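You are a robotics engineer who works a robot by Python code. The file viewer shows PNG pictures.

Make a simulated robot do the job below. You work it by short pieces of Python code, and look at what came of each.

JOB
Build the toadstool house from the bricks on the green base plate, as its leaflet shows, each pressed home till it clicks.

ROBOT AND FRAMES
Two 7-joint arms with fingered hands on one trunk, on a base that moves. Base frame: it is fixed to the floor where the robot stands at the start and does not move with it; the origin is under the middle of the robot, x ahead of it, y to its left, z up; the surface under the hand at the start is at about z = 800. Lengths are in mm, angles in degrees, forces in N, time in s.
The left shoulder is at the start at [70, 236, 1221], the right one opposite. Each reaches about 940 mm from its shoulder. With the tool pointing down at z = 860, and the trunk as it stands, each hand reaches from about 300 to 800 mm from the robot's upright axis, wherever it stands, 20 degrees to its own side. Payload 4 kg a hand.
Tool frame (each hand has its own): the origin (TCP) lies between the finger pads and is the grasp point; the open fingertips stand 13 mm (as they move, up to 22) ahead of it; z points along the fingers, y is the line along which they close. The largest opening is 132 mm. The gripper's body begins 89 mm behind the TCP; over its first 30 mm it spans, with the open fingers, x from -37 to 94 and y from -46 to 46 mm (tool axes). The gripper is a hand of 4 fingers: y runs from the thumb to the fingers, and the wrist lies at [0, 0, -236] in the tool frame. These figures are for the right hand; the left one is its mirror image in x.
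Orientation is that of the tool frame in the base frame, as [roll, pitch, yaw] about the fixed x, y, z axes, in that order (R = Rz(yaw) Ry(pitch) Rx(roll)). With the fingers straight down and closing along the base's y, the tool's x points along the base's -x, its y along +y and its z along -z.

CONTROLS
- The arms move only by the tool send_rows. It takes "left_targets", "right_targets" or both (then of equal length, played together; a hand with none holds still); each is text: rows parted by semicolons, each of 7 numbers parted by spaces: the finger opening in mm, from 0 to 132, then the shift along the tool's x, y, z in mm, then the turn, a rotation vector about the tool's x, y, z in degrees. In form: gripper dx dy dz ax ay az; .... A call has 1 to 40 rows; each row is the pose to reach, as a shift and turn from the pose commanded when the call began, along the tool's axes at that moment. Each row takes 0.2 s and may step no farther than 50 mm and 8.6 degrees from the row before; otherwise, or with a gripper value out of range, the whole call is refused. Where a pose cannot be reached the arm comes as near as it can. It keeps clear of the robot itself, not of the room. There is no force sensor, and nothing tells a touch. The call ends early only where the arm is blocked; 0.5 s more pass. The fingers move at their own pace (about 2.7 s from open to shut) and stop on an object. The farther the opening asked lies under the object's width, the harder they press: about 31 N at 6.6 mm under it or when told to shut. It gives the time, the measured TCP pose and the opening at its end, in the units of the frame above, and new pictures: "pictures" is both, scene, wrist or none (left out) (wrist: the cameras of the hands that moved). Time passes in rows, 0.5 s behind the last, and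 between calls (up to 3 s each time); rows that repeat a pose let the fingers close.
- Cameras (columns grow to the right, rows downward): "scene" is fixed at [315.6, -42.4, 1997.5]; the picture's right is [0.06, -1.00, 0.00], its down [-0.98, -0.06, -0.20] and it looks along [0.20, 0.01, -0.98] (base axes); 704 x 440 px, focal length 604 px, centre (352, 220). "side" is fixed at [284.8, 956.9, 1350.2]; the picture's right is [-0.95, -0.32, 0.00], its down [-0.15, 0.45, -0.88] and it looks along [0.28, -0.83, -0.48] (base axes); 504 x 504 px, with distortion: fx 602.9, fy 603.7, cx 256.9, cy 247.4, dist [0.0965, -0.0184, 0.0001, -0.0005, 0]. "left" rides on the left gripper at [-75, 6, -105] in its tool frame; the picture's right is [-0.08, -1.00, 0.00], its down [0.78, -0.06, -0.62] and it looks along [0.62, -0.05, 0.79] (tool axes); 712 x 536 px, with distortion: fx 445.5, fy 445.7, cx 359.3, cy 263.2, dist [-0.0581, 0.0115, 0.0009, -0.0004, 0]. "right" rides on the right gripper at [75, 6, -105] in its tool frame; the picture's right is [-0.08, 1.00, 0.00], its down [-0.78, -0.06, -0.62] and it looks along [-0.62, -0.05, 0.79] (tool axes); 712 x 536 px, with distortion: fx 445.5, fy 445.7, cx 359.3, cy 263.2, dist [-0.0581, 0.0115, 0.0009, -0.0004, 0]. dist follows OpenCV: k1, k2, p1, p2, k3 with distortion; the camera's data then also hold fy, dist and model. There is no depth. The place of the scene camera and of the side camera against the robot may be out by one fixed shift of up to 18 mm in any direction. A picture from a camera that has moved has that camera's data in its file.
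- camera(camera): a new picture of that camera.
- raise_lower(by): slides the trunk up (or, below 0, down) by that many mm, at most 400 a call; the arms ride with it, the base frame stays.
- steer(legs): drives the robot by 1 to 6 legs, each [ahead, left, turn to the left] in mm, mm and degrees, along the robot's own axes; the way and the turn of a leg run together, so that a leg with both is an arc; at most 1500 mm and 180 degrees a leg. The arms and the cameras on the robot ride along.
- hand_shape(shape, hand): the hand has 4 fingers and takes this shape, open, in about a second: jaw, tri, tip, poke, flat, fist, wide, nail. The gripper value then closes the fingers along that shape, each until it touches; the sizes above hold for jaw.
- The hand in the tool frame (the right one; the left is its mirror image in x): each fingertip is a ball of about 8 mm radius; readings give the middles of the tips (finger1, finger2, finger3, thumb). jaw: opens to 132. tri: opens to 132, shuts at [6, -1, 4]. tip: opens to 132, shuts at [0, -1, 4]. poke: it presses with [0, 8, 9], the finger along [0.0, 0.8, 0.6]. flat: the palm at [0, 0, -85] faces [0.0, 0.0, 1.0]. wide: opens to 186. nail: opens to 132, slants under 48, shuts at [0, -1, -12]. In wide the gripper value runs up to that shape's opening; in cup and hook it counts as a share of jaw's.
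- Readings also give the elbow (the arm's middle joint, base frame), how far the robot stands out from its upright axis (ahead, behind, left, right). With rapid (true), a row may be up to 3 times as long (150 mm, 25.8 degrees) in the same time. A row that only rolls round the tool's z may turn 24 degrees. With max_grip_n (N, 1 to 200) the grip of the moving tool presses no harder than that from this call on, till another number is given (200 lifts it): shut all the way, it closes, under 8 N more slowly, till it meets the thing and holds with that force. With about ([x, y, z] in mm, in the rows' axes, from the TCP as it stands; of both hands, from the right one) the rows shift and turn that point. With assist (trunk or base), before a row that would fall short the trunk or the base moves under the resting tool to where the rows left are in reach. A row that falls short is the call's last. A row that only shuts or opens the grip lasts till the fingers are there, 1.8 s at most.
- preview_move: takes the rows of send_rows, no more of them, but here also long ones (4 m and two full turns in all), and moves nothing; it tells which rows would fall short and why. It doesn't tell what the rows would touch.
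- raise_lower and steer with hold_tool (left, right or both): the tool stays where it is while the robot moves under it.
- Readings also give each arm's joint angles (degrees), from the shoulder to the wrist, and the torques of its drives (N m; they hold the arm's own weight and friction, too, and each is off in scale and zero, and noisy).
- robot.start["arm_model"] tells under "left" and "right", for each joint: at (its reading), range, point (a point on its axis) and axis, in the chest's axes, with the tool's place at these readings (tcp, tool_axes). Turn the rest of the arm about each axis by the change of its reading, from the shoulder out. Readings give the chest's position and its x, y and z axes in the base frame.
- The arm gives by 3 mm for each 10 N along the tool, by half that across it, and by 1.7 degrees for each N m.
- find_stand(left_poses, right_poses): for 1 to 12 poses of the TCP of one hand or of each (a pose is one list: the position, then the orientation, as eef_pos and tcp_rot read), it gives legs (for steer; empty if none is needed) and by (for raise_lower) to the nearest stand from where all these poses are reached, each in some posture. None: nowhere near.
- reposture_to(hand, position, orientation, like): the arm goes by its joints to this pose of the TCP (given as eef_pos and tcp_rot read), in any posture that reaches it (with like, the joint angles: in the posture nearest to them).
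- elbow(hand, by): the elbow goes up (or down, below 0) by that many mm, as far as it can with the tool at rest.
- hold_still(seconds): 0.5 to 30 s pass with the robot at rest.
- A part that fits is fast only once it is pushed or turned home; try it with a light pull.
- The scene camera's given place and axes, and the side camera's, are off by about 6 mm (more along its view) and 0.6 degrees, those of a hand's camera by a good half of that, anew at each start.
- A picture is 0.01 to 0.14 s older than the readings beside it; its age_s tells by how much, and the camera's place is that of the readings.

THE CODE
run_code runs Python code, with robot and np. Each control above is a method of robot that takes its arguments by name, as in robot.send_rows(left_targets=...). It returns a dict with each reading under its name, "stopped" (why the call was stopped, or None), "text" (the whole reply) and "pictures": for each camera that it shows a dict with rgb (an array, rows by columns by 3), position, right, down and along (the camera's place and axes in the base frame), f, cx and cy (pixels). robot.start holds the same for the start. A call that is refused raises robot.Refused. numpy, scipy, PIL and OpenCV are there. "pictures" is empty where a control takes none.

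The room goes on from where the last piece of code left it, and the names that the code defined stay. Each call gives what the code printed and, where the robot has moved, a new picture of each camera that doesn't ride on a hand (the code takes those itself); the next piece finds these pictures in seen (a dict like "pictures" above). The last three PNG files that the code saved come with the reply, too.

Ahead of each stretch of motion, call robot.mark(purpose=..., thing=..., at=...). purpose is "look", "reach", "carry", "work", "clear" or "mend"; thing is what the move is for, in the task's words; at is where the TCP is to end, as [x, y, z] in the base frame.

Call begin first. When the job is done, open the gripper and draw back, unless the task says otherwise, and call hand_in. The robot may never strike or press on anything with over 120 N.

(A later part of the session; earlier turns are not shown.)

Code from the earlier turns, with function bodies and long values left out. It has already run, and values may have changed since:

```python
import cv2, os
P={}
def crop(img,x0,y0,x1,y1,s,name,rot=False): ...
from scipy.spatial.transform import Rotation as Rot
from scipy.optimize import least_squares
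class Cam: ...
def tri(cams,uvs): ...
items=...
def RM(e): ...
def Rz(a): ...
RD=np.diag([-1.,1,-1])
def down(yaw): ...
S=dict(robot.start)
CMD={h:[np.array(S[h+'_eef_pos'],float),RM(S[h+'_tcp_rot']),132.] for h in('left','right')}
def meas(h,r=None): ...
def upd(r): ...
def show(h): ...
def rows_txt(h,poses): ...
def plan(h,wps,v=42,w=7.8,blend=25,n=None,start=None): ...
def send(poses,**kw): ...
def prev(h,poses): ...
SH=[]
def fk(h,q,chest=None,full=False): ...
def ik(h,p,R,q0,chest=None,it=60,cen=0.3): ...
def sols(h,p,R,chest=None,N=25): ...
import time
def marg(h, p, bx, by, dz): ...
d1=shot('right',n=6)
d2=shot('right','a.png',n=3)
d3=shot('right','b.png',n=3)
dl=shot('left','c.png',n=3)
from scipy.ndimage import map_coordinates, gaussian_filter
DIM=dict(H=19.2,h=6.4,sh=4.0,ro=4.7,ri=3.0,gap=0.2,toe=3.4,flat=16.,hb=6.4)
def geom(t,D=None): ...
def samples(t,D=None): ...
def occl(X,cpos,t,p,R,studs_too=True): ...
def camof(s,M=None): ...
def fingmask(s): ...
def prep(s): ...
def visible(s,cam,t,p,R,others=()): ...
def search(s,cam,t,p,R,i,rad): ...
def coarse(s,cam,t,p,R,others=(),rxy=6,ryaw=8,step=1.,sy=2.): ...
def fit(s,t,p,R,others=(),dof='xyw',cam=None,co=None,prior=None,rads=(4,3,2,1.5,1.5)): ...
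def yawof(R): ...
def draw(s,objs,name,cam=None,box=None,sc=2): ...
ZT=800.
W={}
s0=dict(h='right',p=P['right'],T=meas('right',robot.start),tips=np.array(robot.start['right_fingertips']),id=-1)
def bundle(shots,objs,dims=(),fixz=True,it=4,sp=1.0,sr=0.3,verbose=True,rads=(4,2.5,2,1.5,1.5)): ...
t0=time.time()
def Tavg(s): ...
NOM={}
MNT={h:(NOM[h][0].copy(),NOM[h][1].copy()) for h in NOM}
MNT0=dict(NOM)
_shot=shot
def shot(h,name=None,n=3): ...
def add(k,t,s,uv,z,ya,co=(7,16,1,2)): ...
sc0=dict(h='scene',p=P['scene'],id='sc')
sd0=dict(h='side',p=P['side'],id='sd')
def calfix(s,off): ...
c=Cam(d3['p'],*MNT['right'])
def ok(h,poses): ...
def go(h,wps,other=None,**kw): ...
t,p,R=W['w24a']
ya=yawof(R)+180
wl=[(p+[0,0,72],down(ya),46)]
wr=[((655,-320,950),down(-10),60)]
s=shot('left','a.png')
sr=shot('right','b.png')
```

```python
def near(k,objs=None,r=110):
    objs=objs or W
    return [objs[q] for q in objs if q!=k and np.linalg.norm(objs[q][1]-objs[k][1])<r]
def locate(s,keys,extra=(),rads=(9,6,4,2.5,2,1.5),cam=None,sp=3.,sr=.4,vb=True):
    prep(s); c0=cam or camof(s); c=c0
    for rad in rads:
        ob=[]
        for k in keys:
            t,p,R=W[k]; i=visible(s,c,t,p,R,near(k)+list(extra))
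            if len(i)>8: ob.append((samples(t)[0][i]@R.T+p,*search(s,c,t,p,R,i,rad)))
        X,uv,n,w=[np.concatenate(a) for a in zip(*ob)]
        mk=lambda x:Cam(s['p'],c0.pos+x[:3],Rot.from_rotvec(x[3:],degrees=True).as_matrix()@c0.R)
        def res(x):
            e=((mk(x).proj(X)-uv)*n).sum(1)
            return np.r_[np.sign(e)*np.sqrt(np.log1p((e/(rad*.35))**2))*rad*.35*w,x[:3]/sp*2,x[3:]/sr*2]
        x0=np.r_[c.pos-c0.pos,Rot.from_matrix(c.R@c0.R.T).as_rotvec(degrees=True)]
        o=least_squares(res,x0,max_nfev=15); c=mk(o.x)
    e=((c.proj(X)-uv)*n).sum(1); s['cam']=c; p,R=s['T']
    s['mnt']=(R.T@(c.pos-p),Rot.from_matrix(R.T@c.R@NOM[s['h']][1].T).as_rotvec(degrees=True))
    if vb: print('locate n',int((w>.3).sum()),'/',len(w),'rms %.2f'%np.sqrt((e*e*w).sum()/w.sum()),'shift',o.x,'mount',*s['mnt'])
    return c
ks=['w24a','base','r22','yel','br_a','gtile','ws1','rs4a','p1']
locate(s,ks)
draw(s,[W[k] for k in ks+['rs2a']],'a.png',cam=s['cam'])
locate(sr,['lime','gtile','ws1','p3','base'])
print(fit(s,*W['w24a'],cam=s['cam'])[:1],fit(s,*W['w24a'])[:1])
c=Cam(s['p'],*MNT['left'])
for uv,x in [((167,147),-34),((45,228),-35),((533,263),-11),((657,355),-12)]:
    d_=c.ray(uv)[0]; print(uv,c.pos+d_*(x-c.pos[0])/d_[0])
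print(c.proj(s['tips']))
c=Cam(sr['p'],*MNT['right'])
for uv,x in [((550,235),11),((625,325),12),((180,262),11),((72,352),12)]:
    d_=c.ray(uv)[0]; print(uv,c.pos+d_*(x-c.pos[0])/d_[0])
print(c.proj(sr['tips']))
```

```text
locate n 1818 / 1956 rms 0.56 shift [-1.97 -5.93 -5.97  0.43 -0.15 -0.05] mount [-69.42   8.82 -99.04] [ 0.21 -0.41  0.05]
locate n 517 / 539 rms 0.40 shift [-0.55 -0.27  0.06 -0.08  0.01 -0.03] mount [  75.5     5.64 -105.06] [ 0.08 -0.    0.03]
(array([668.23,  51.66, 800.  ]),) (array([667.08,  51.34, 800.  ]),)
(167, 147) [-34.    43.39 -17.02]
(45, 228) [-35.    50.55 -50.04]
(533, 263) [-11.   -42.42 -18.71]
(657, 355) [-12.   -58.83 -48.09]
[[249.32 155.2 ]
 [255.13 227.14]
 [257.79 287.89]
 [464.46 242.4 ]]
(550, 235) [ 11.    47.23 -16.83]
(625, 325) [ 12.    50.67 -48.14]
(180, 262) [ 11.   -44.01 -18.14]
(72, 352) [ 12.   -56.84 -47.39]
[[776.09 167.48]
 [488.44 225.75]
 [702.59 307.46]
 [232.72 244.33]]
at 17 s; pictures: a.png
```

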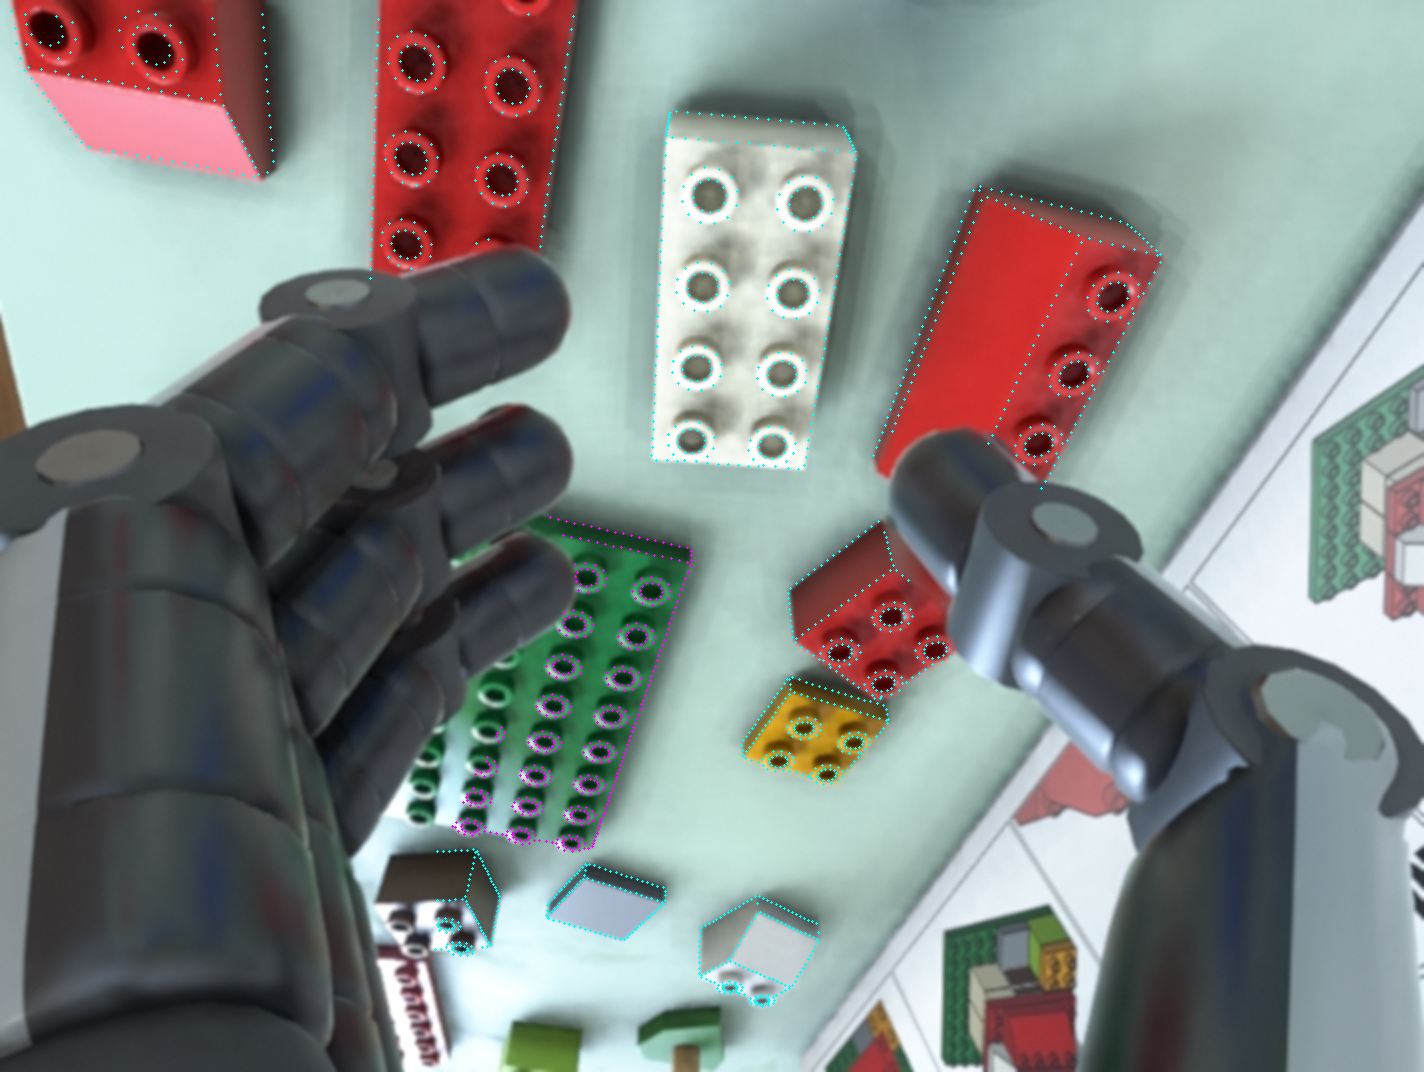

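```python
def setmnt(h,pos,rv): MNT[h]=(np.array(pos,float),Rot.from_rotvec(rv,degrees=True).as_matrix()@NOM[h][1])
setmnt('left',*s['mnt'])
def tipfit(s,idx,r=8.):
    prep(s); c=Cam(s['p'],*MNT[s['h']]); out=[]
    for j in idx:
        t=s['tips'][j].copy(); v=t-c.pos; L=np.linalg.norm(v); v/=L
        ax=np.array([0,-np.sign(t[1])*.45,.89]); a=ax-v*(ax@v); a/=np.linalg.norm(a); b=np.cross(v,a)
        th=np.radians(np.arange(-85,86,5)); D=np.cos(th)[:,None]*a+np.sin(th)[:,None]*b
        x=np.array([0,0,r])
        for rad in(7,4,2):
            cc=t+x[0]*a+x[1]*b; uv=c.proj(cc+D*x[2]); n=c.proj(cc+D*(x[2]+.2))-uv; k=np.linalg.norm(n,axis=1)/.2; n/=np.linalg.norm(n,axis=1)[:,None]
            o=np.arange(-rad,rad+.01,.25); q=uv[:,None]+n[:,None]*o[None,:,None]
            pr=np.stack([map_coordinates(s['f'][...,m],[q[...,1],q[...,0]],order=1) for m in range(3)],-1); g=np.linalg.norm(pr[:,4:]-pr[:,:-4],axis=2)
            e=o[2:-2][g.argmax(1)]/k
            x=x+least_squares(lambda z:np.r_[z[0]*np.cos(th)+z[1]*np.sin(th)+z[2]-e],np.zeros(3),loss='cauchy',f_scale=.15).x
        out.append(x[0]*a+x[1]*b); print(s['h'],j,t,'offset',out[-1],'r %.2f'%x[2])
tipfit(s,[0,1,2,3]); tipfit(sr,[1,3]); tipfit(d3,[1,3]); tipfit(dl,[0,3])
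```

```text
left 0 [-23.1  31.    4.6] offset [ 1.12  0.33 -0.57] r 7.99
left 1 [ 0.2 31.   5.3] offset [ 0.96  0.41 -0.72] r 7.88
left 2 [23.3 31.4  4.2] offset [ 0.14 -0.67  0.02] r 7.91
left 3 [  0.1 -31.9   4.4] offset [0.65 1.8  0.27] r 8.36
right 1 [-0.2 38.4  5.2] offset [-0.36 -1.43  0.18] r 8.00
right 3 [  0.  -38.4   4. ] offset [-0.05 -2.16 -0.91] r 9.78
right 1 [ 0.  65.7  4.7] offset [-0.42 -1.18  0.36] r 8.06
right 3 [  0.9 -66.8   3.7] offset [-0.99 -0.68 -1.13] r 9.60
left 0 [-23.5  73.9   5.1] offset [ 2.27 -0.03 -0.98] r 7.96
left 3 [  0.2 -76.3   3.6] offset [-0.59  2.14  2.17] r 6.49
at 17 s; pictures: none, as the robot has not moved
```

```python
for k in W: W[k][1]=W[k][1]+[-.3,1.0,0]
setmnt('left',[-70.4,8.6,-98.8],[0.21,-0.41,0.05]); setmnt('right',[75.3,7,-105],[-0.1,0,0.03])
for q in [s0]+SH+[sc0,sd0]:
    if 'cam' in q: q['cam']=Cam(q['p'],q['cam'].pos+[-.3,1,0],q['cam'].R)
def fingmask(s):
    m=np.zeros(s['p']['rgb'].shape[:2],np.uint8)
    if 'T' not in s: return m
    c=Cam(s['p'],*MNT[s['h']])
    for t in s['tips']:
        for X,r_ in fspheres(t,20):
            z=(X-c.pos)@c.R[:,2]
            if z<25: continue
            uv=c.proj(X)[0]
            if np.abs(uv).max()<2000: cv2.circle(m,(int(uv[0]),int(uv[1])),int((r_+1.2)*446/z*(1+.25*((uv[0]-359)/446)**2)),1,-1)
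    return m
def fspheres(t,n=5):
    th=t[1]<0; sg=-1 if th else 1; a=abs(t[1])
    if a>85: ch=[(t,8),(np.array([t[0],sg*(a-14),t[2]-18]),11),(np.array([t[0],sg*(a-38),t[2]-40]),12),(np.array([t[0],sg*34,-88]),13)]
    else:
        h1=np.interp(a,[8,31,38,66,76],[27,43,46.5,63,68]); h2=np.interp(a,[8,31,38,66,76],[44,51,52,57,58])+(7 if th else 0)
        ch=[(t,9 if th else 8),(np.array([t[0],sg*h1,-17.5]),11.5),(np.array([t[0],sg*h2,-48]),13.5),(np.array([t[0],sg*34,-88]),14)]
    return [(A+(B-A)*u,r0+(r1-r0)*u) for (A,r0),(B,r1) in zip(ch[:-1],ch[1:]) for u in np.linspace(0,1,n)]
def actual(s):
    c=s['cam']; m=MNT[s['h']]; R=c.R@m[1].T; return c.pos-R@m[0],R
OFF={h:[np.zeros(3),np.eye(3)] for h in CMD}
def setoff(s,vb=True):
    p,R=actual(s); pc,Rc=s['cmd']; OFF[s['h']]=[pc-p,Rc@R.T]
    if vb: print('actual',p,'cmd-actual',pc-p,Rot.from_matrix(Rc@R.T).as_rotvec(degrees=True))
def cm(h,p,R,g): return (np.array(p,float)+OFF[h][0],OFF[h][1]@R,g)
def hold(h,g,n=1): return [(CMD[h][0].copy(),CMD[h][1].copy(),g)]*n
setoff(s)
t,p,R=W['w24a']; ya=yawof(R)+180
robot.mark(purpose='reach',thing='white 2x4 brick',at=[float(p[0]),float(p[1]),818.5])
pl=plan('left',[cm('left',[p[0],p[1],850],down(ya),41),cm('left',[p[0],p[1],818.5],down(ya),41)],v=22,blend=8)
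pl+=[(pl[-1][0],pl[-1][1],41),(pl[-1][0],pl[-1][1],22)]
ok('left',pl); r=send({'left':pl})
s=shot('left'); print(s['tips'])
locate(s,['base','r22','yel','gtile','ws1','rs4a','p1'],extra=[W['w24a']]); setoff(s)
p2,R2,inf=fit(s,*W['w24a'],cam=s['cam'],dof='xyzuvw',co=(3,4,.5,1)); print(p2,Rot.from_matrix(R2).as_euler('xyz',degrees=True),inf['n'],inf['rms'])
draw(s,[W[k] for k in ['base','r22','yel','gtile','ws1','rs4a','p1']]+[['b24',p2,R2]],'a.png',cam=s['cam'])
```

```text
actual [665.96  51.91 872.99] cmd-actual [ 2.28 -0.32 -0.99] [-0.09  0.05 -0.16]
left t 19.6 pos [668.1  51.2 819.3] err [-2.12 -1.08  1.79] rot err [-0.32 -0.01  0.23] grip 28.4 stopped None
[[-22.6  21.1   4.5]
 [ -0.3  21.1   4.3]
 [ 23.4  20.4   5.4]
 [  0.1 -21.    3. ]]
locate n 1093 / 1189 rms 0.64 shift [-0.21  1.26 -0.36 -0.02 -0.01  0.14] mount [-71.68   8.63 -98.45] [ 0.21 -0.39 -0.09]
actual [668.06  52.47 818.62] cmd-actual [ 2.17 -0.19 -1.1 ] [ 0.31  0.03 -0.28]
[667.91  52.82 801.12] [  1.56   0.12 -82.71] 241 0.4
at 20 s; pictures: scene, side, a.png
```

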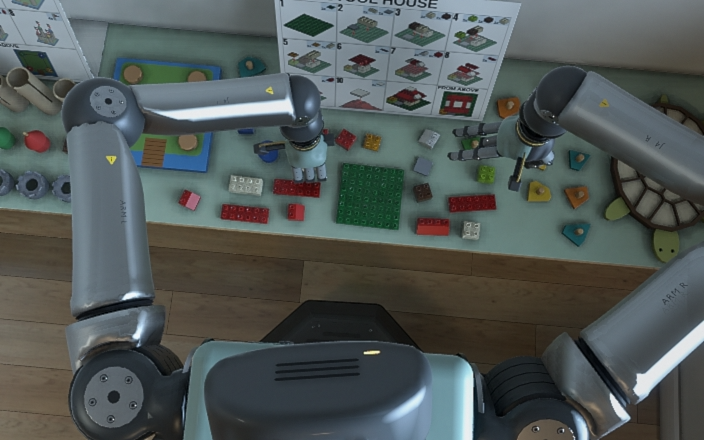

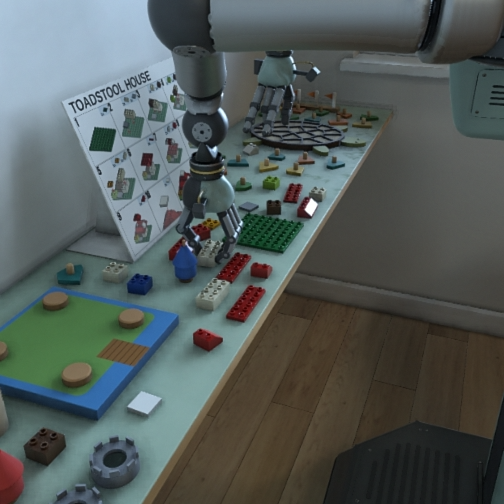

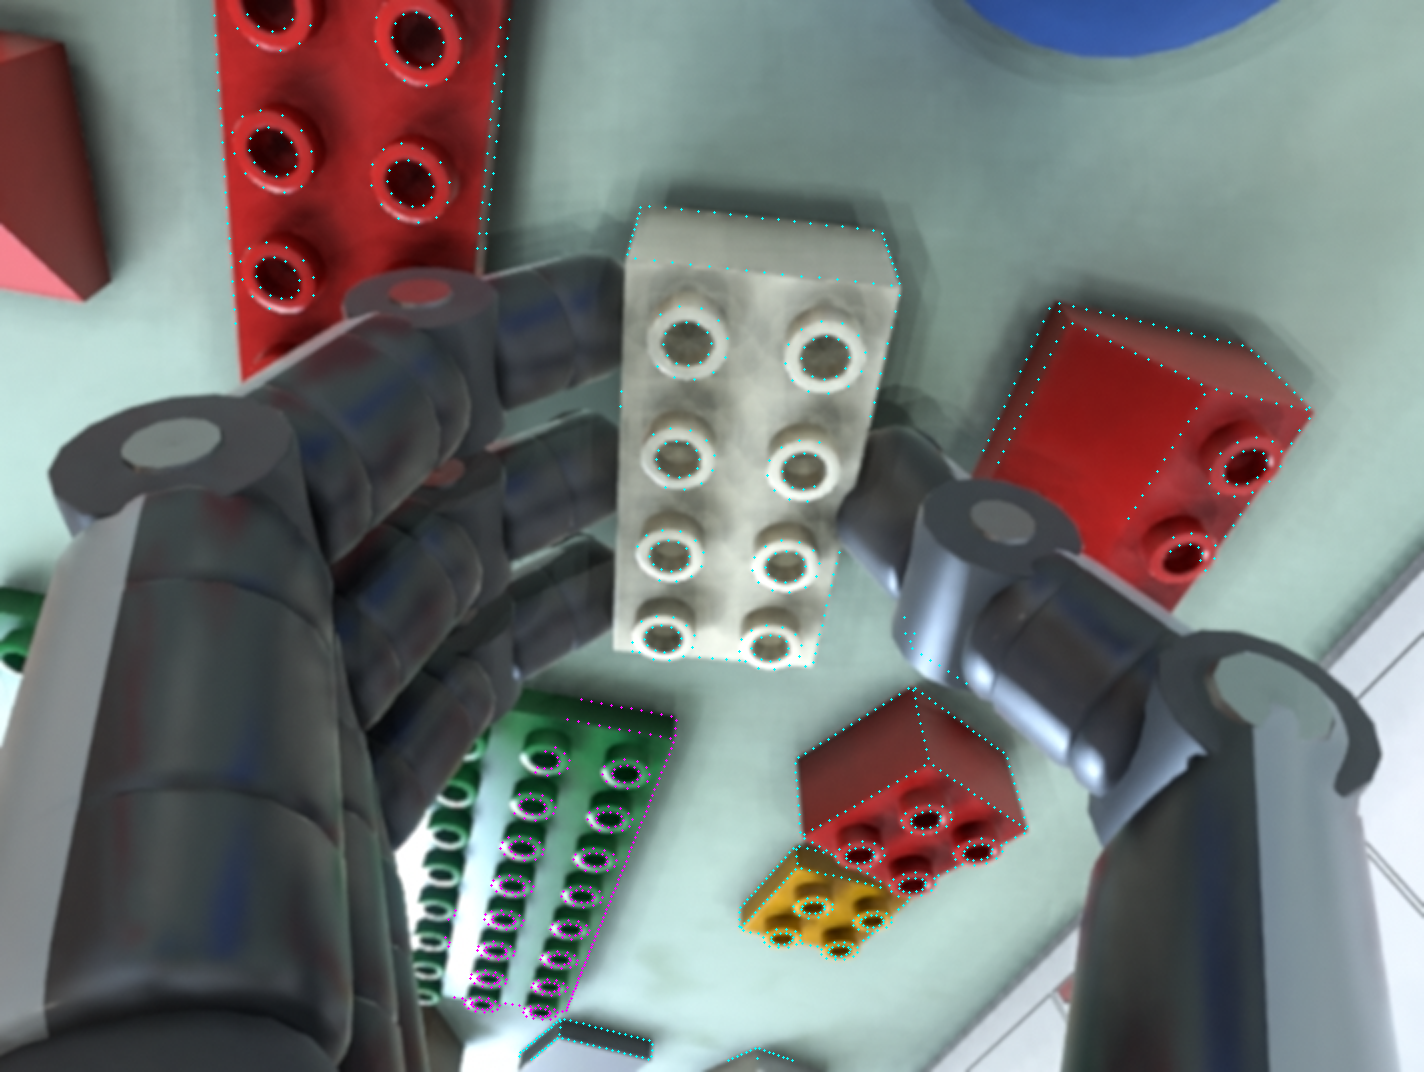

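```python
HELD={}
def sethold(h,k,s,p,R):
    pa,Ra=actual(s); HELD[h]=[k,Ra.T@(p-pa),Ra.T@R]
    print('in hand',HELD[h][1],'tilt/yaw',Rot.from_matrix(RD@HELD[h][2]).as_euler('xyz',degrees=True))
def target(i0,j0,ni,nj,z,rot=0):
    _,p,R=W['base']; return p+R@np.array([(i0+ni/2-4)*16,(j0+nj/2-4)*16,z]),R@Rz(rot)
def toolfor(h,p,R):
    _,pb,Rb=HELD[h]; Rt=R@Rb.T; return p-Rt@pb,Rt
sethold('left','w24a',s,p2,R2)
TB=W.pop('w24a')[0]
pt,Rt=target(2,4,4,2,6.4)
ph,Rh=toolfor('left',pt+[0,0,12],Rt); print(ph,Rot.from_matrix(Rh@RD).as_rotvec(degrees=True))
robot.mark(purpose='carry',thing='white 2x4 brick',at=[float(v) for v in ph-[0,0,12]])
p0,R0,g=CMD['left']
r=go('left',[(p0+[0,0,45],R0,g),cm('left',ph+[0,0,25],Rh,g),cm('left',ph,Rh,g)],v=35,blend=20)
def measure(h,keys,t,co=None,name='a.png',rads=(6,4,2.5,2,1.5),prior=None):
    s=shot(h); k,pb,Rb=HELD[h]; p,R=s['T']
    c=camof(s); pa,Ra=p,R; hb=[t,pa+Ra@pb,Ra@Rb]
    locate(s,keys,extra=[hb],rads=rads); setoff(s); pa,Ra=actual(s)
    p2,R2,inf=fit(s,t,pa+Ra@pb,Ra@Rb,others=[W[q] for q in keys if q!='base'],cam=s['cam'],dof='xyzuvw',co=co,rads=(5,4,3,2,1.5,1.5),prior=prior)
    print('fit',inf['n'],'/',inf.get('N'),inf['rms']); sethold(h,k,s,p2,R2)
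    _,pB,RB=W['base']; print('rel target',RB.T@(p2-pt),'rot',RB.T@Rot.from_matrix(R2@Rt.T).as_rotvec(degrees=True),'tips',s['tips'][[1,3]].ravel())
    if name: draw(s,[W[q] for q in keys]+[[t,p2,R2]],name,cam=s['cam'])
    return s,p2,R2
s,p2,R2=measure('left',['base'],'b24')
```

```text
in hand [-0.48  0.07 17.49] tilt/yaw [  1.63   0.51 178.94]
[621.73 -78.43 835.88] [ 0.93  1.64 87.93]
left t 21.6 pos [622.4 -79.9 835.9] err [-1.49 -1.28  1.12] rot err [-0.23  0.03 -0.07] grip 28.5 stopped None
locate n 530 / 569 rms 0.44 shift [-0.68  1.06  1.14  0.1   0.14  0.01] mount [-71.42   9.36 -99.92] [ 0.07 -0.51  0.04]
actual [621.69 -78.76 836.55] cmd-actual [ 2.2   0.14 -1.77] [ 0.13 -0.13  0.13]
fit 237 / 252 0.44
in hand [-0.87 -0.13 17.09] tilt/yaw [  1.91   0.73 179.15]
rel target [-0.11  0.13 13.06] rot [ 0.12  0.39 -0.21] tips [ -0.3  21.1   4.3   0.1 -21.    3. ]
at 22 s; pictures: scene, side, a.png
```

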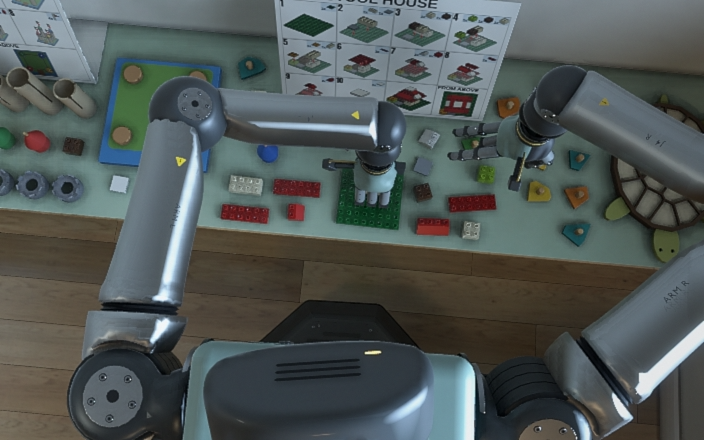

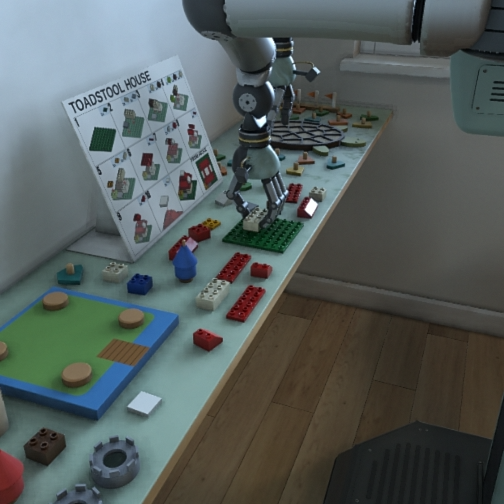

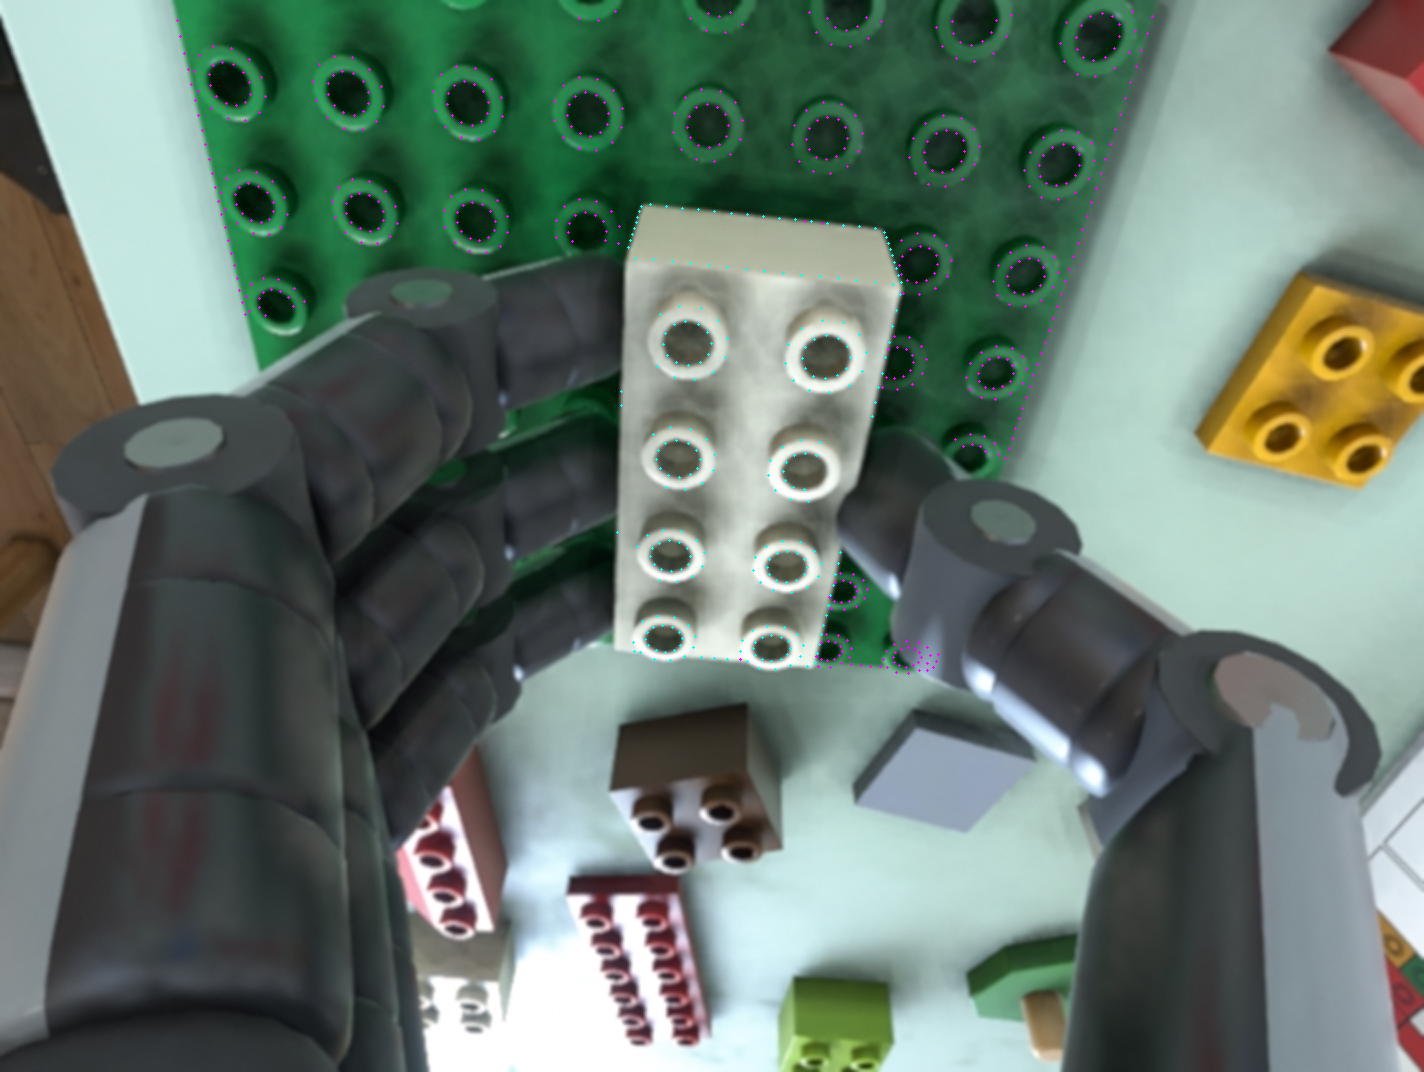

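```python
robot.mark(purpose='work',thing='press white 2x4 brick home',at=[float(v) for v in toolfor('left',pt,Rt)[0]])
def zs(h,dzs,g=None):
    ph,Rh=toolfor(h,pt,Rt); g=CMD[h][2] if g is None else g
    return [cm(h,ph+[0,0,z],Rh,g) for z in dzs]
r=send({'left':zs('left',[7,4,1.5,-1])})
off0=[x.copy() for x in OFF['left']]
print(S['left_joint torques'])
s,p2,R2=measure('left',['base'],'b24')
```

```text
left t 22.7 pos [622.6 -79.9 825.8] err [-1.2  -1.29  5.08] rot err [-0.14 -0.1   0.02] grip 28.7 stopped None
[14.94, 0.64, 5.76, -1.06, 0.01, -0.43, -0.24]
locate n 590 / 644 rms 0.48 shift [-0.62  1.57  0.61  0.03  0.01  0.07] mount [-71.94   9.3  -99.41] [ 0.2  -0.44 -0.02]
actual [621.59 -78.32 826.6 ] cmd-actual [ 2.2  -0.29 -5.88] [0.08 0.07 0.04]
fit 239 / 250 0.49
in hand [-0.82 -0.03 16.51] tilt/yaw [  2.04   0.91 179.09]
rel target [-0.41 -0.05  3.69] rot [0.32 0.23 0.03] tips [ -0.3  21.1   4.3   0.1 -21.    3. ]
at 23 s; pictures: scene, side, a.png
```

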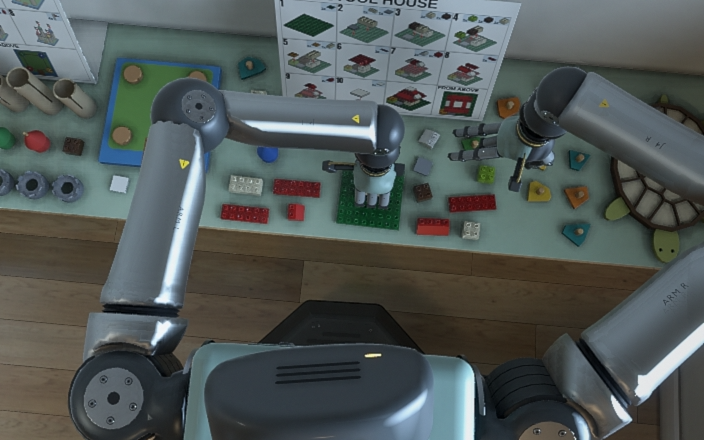

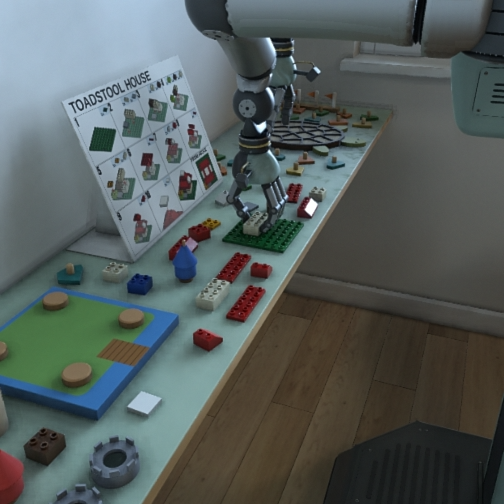

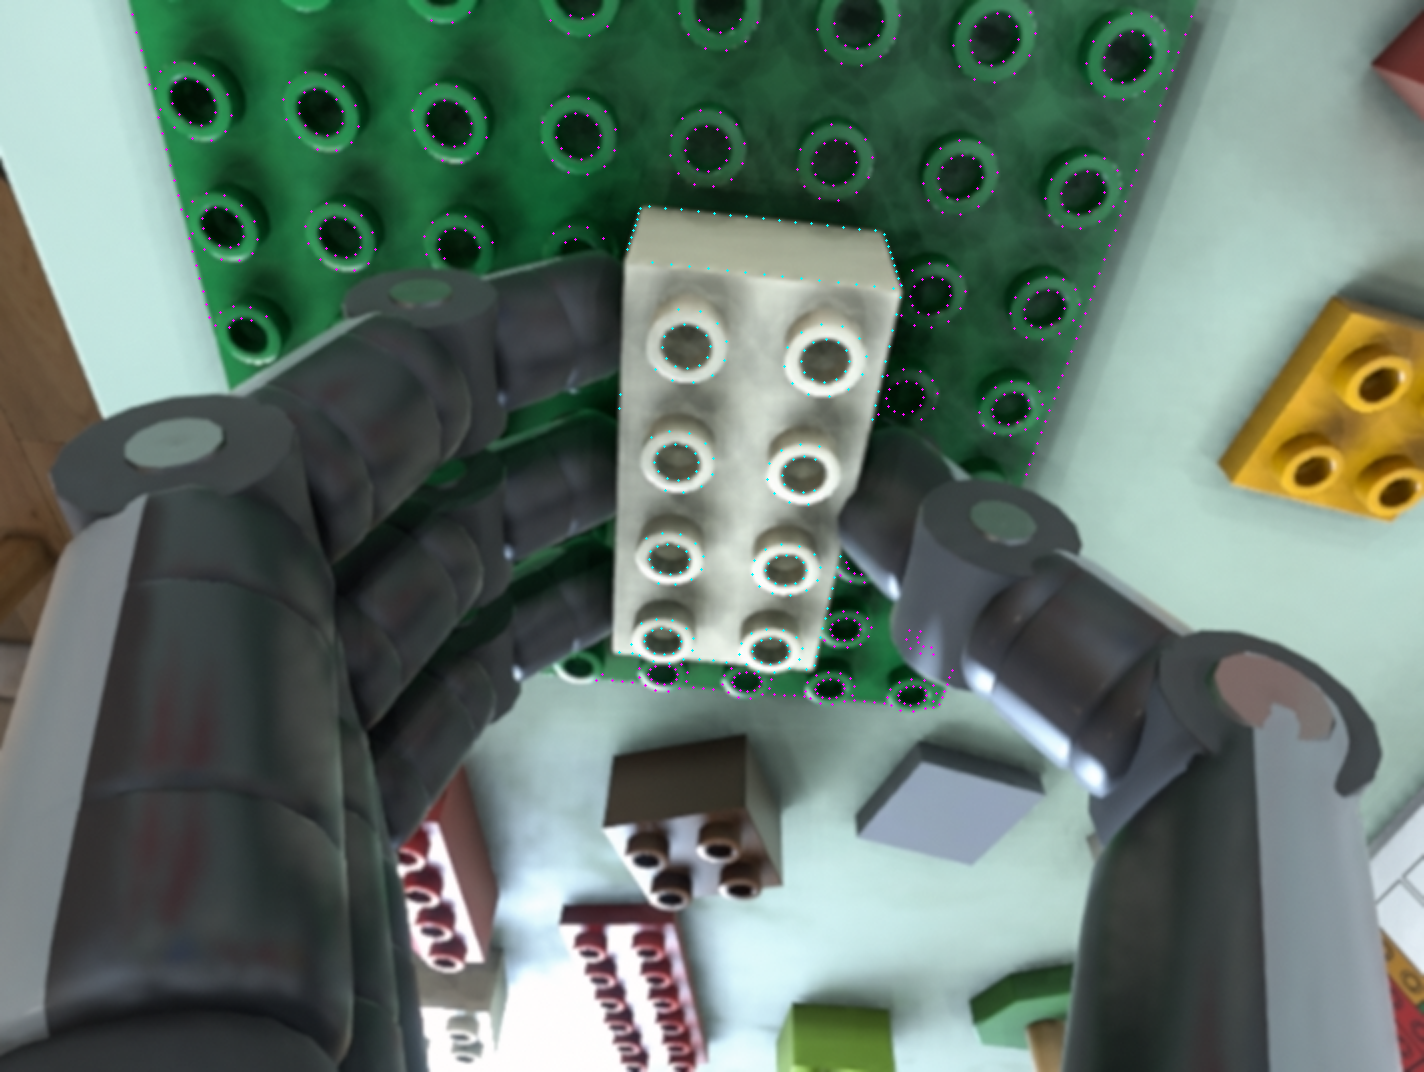

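```python
def dz(h,ds,g=None):
    p,R,g0=CMD[h]; return [(p+[0,0,d],R.copy(),g0 if g is None else g) for d in ds]
r=send({'left':dz('left',[-3,-6])})
print(S['left_joint torques'])
s,p2,R2=measure('left',['base'],'b24')
```

```text
left t 23.4 pos [622.5 -79.9 825.3] err [-1.3  -1.29 10.58] rot err [-0.14 -0.2   0.02] grip 29.2 stopped None
[11.63, 0.07, 3.1, -1.96, 0.58, -0.52, -0.37]
locate n 604 / 650 rms 0.48 shift [-0.11  1.55  0.66  0.07  0.05  0.09] mount [-71.93   8.79 -99.48] [ 0.16 -0.48 -0.05]
actual [621.69 -78.42 825.38] cmd-actual [  2.1   -0.19 -10.66] [0.09 0.17 0.01]
fit 240 / 250 0.47
in hand [-0.9   0.09 15.92] tilt/yaw [  2.64   1.16 179.07]
rel target [-0.39 -0.02  3.07] rot [1.02 0.48 0.04] tips [ -0.3  21.1   4.3   0.2 -20.9   3.2]
at 23 s; pictures: scene, side, a.png
```

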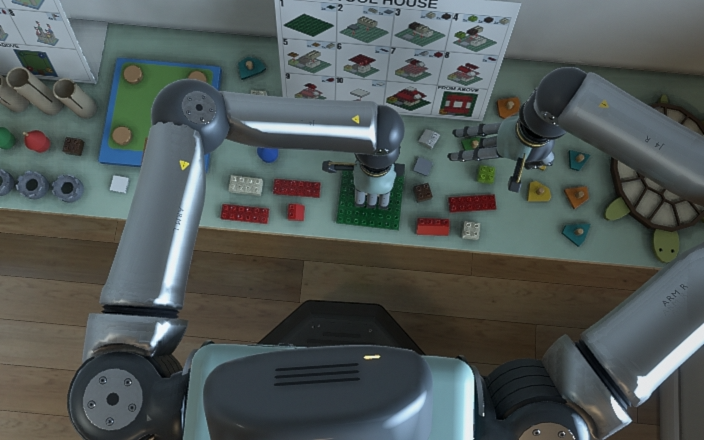

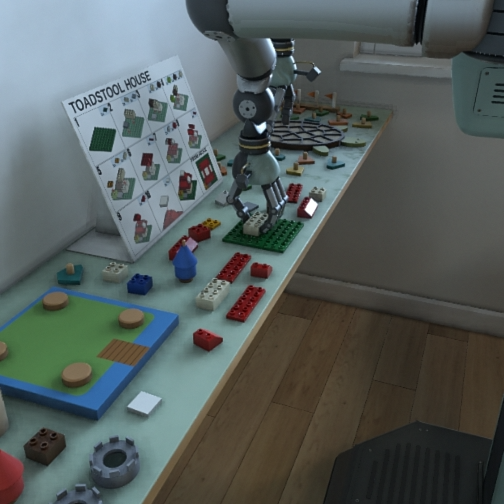

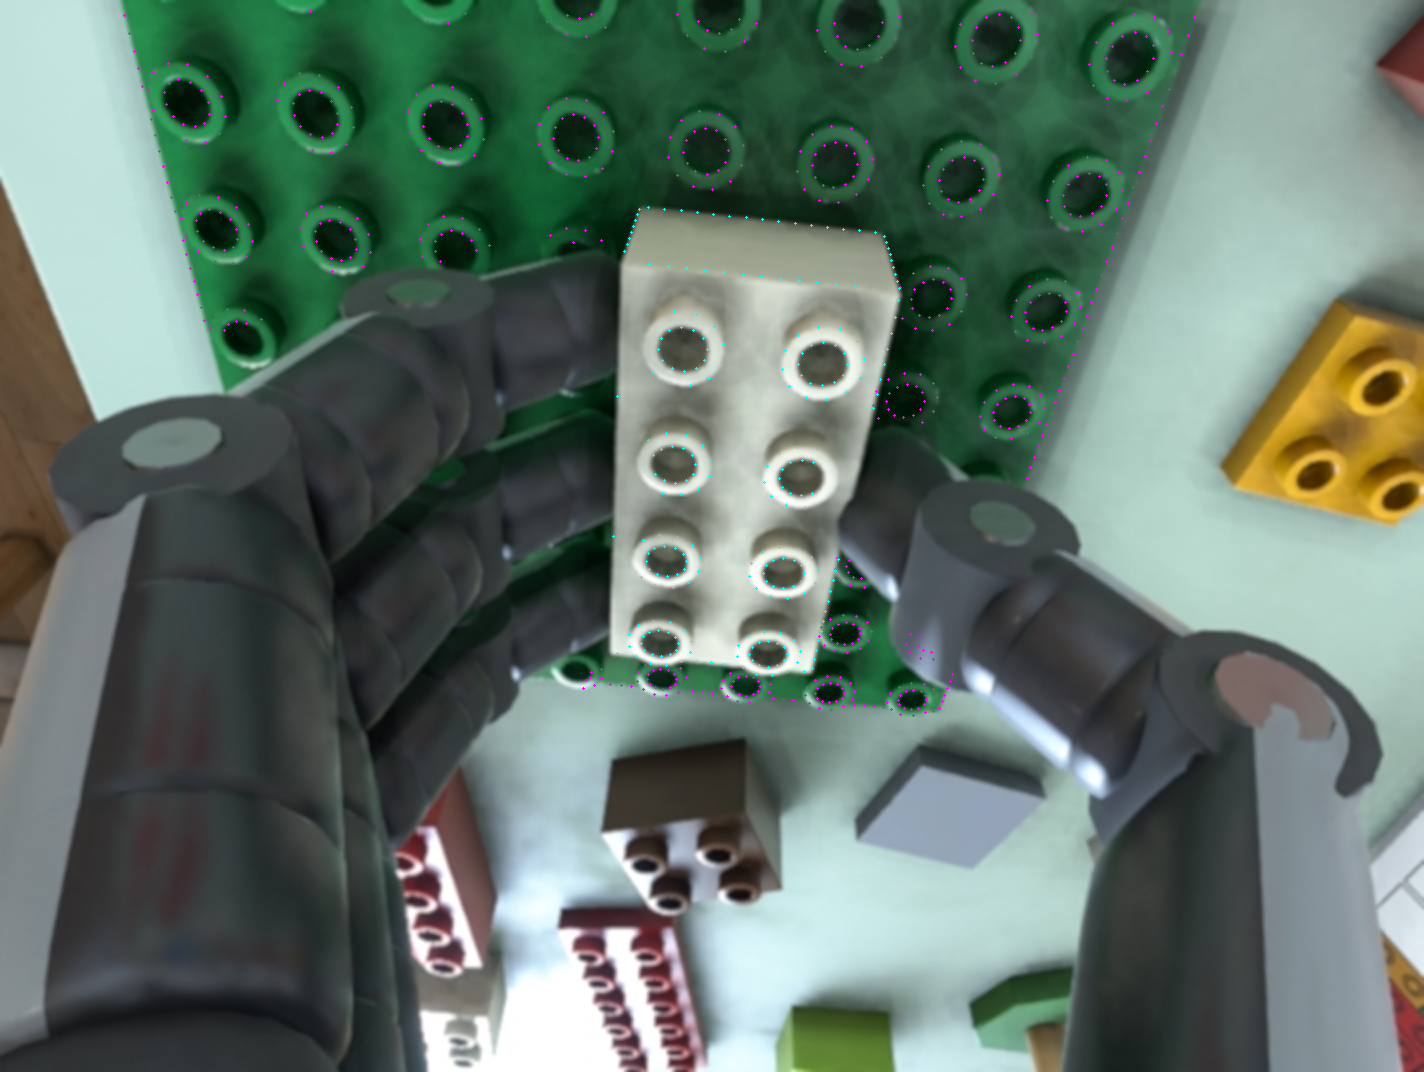

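```python
r=send({'left':dz('left',[-2.5,-5])})
print(S['left_joint torques'])
s,p2,R2=measure('left',['base'],'b24')
```

```text
left t 23.9 pos [622.3 -79.7 823.2] err [-1.5  -1.09 13.48] rot err [ 0.05 -0.3   0.02] grip 30.5 stopped None
[7.34, -0.19, 0.21, -1.49, 1.33, -1.0, -0.44]
locate n 603 / 664 rms 0.50 shift [-0.01  1.16  1.34 -0.02 -0.01  0.1 ] mount [ -71.55    8.69 -100.15] [ 0.22 -0.39 -0.05]
actual [622.29 -78.55 824.7 ] cmd-actual [  1.51  -0.06 -14.97] [-0.09  0.25 -0.02]
fit 235 / 246 0.46
in hand [-0.9   0.73 15.68] tilt/yaw [  3.02   1.3  179.03]
rel target [-0.33 -0.02  2.64] rot [1.47 0.81 0.01] tips [  0.   21.6   5.1   0.2 -20.9   3.2]
at 24 s; pictures: scene, side, a.png
```

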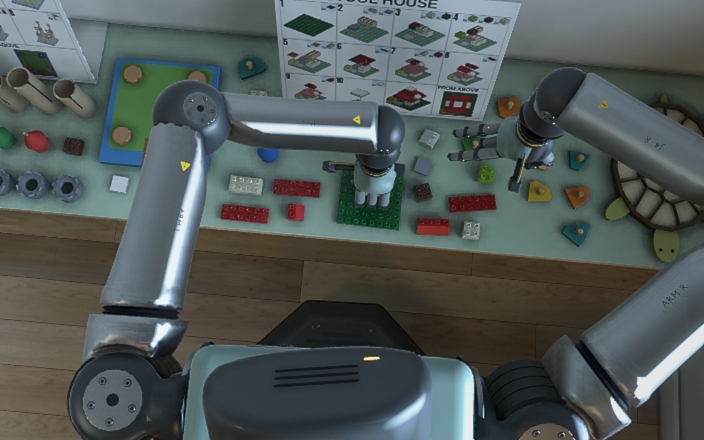

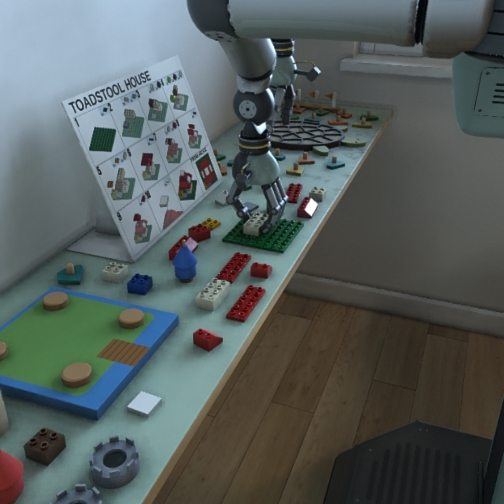

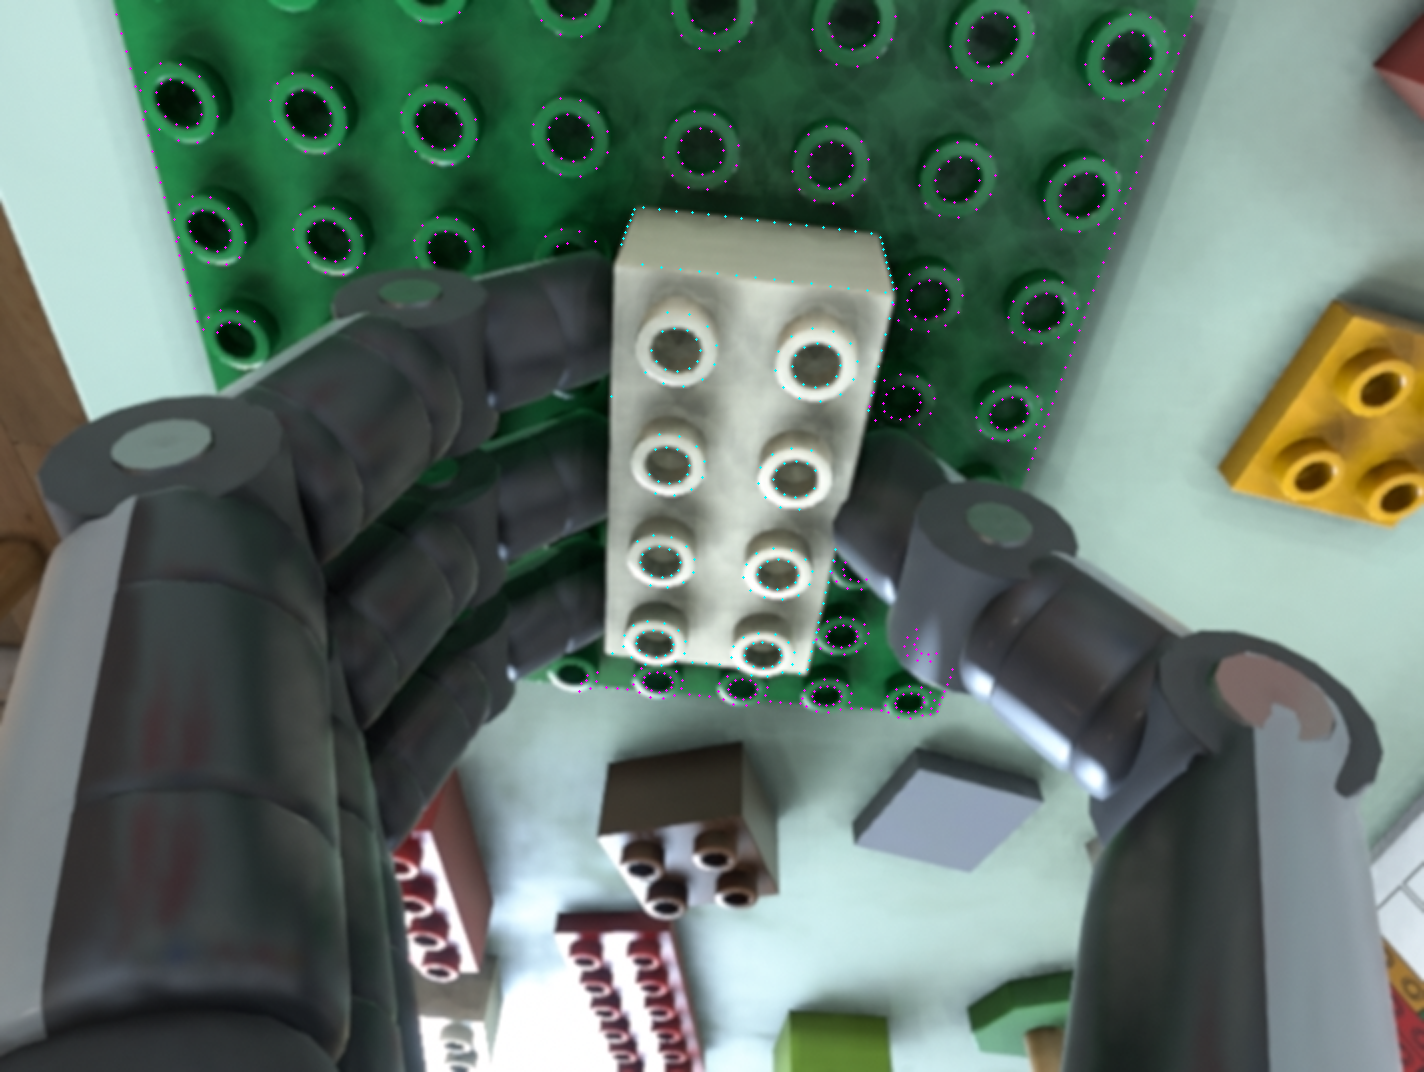

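```python
r=send({'left':dz('left',[-2.5,-5])})
print(S['left_joint torques'])
s,p2,R2=measure('left',['base'],'b24')
```

```text
left t 24.5 pos [622.7 -79.7 823. ] err [-1.1  -1.09 18.28] rot err [ 0.05 -0.3   0.02] grip 31.3 stopped None
[3.88, -0.94, -1.88, -1.66, 1.89, -1.26, -0.35]
locate n 608 / 665 rms 0.49 shift [0.03 1.07 1.35 0.03 0.03 0.1 ] mount [ -71.46    8.65 -100.16] [ 0.18 -0.44 -0.05]
actual [622.67 -78.6  824.44] cmd-actual [  1.13  -0.01 -19.71] [-0.15  0.17 -0.02]
fit 237 / 248 0.45
in hand [-0.95  1.06 15.46] tilt/yaw [  3.18   1.34 179.05]
rel target [-0.37  0.01  2.61] rot [1.55 0.9  0.03] tips [  0.   21.6   5.1  -0.1 -20.1   1. ]
at 25 s; pictures: scene, side, a.png
```

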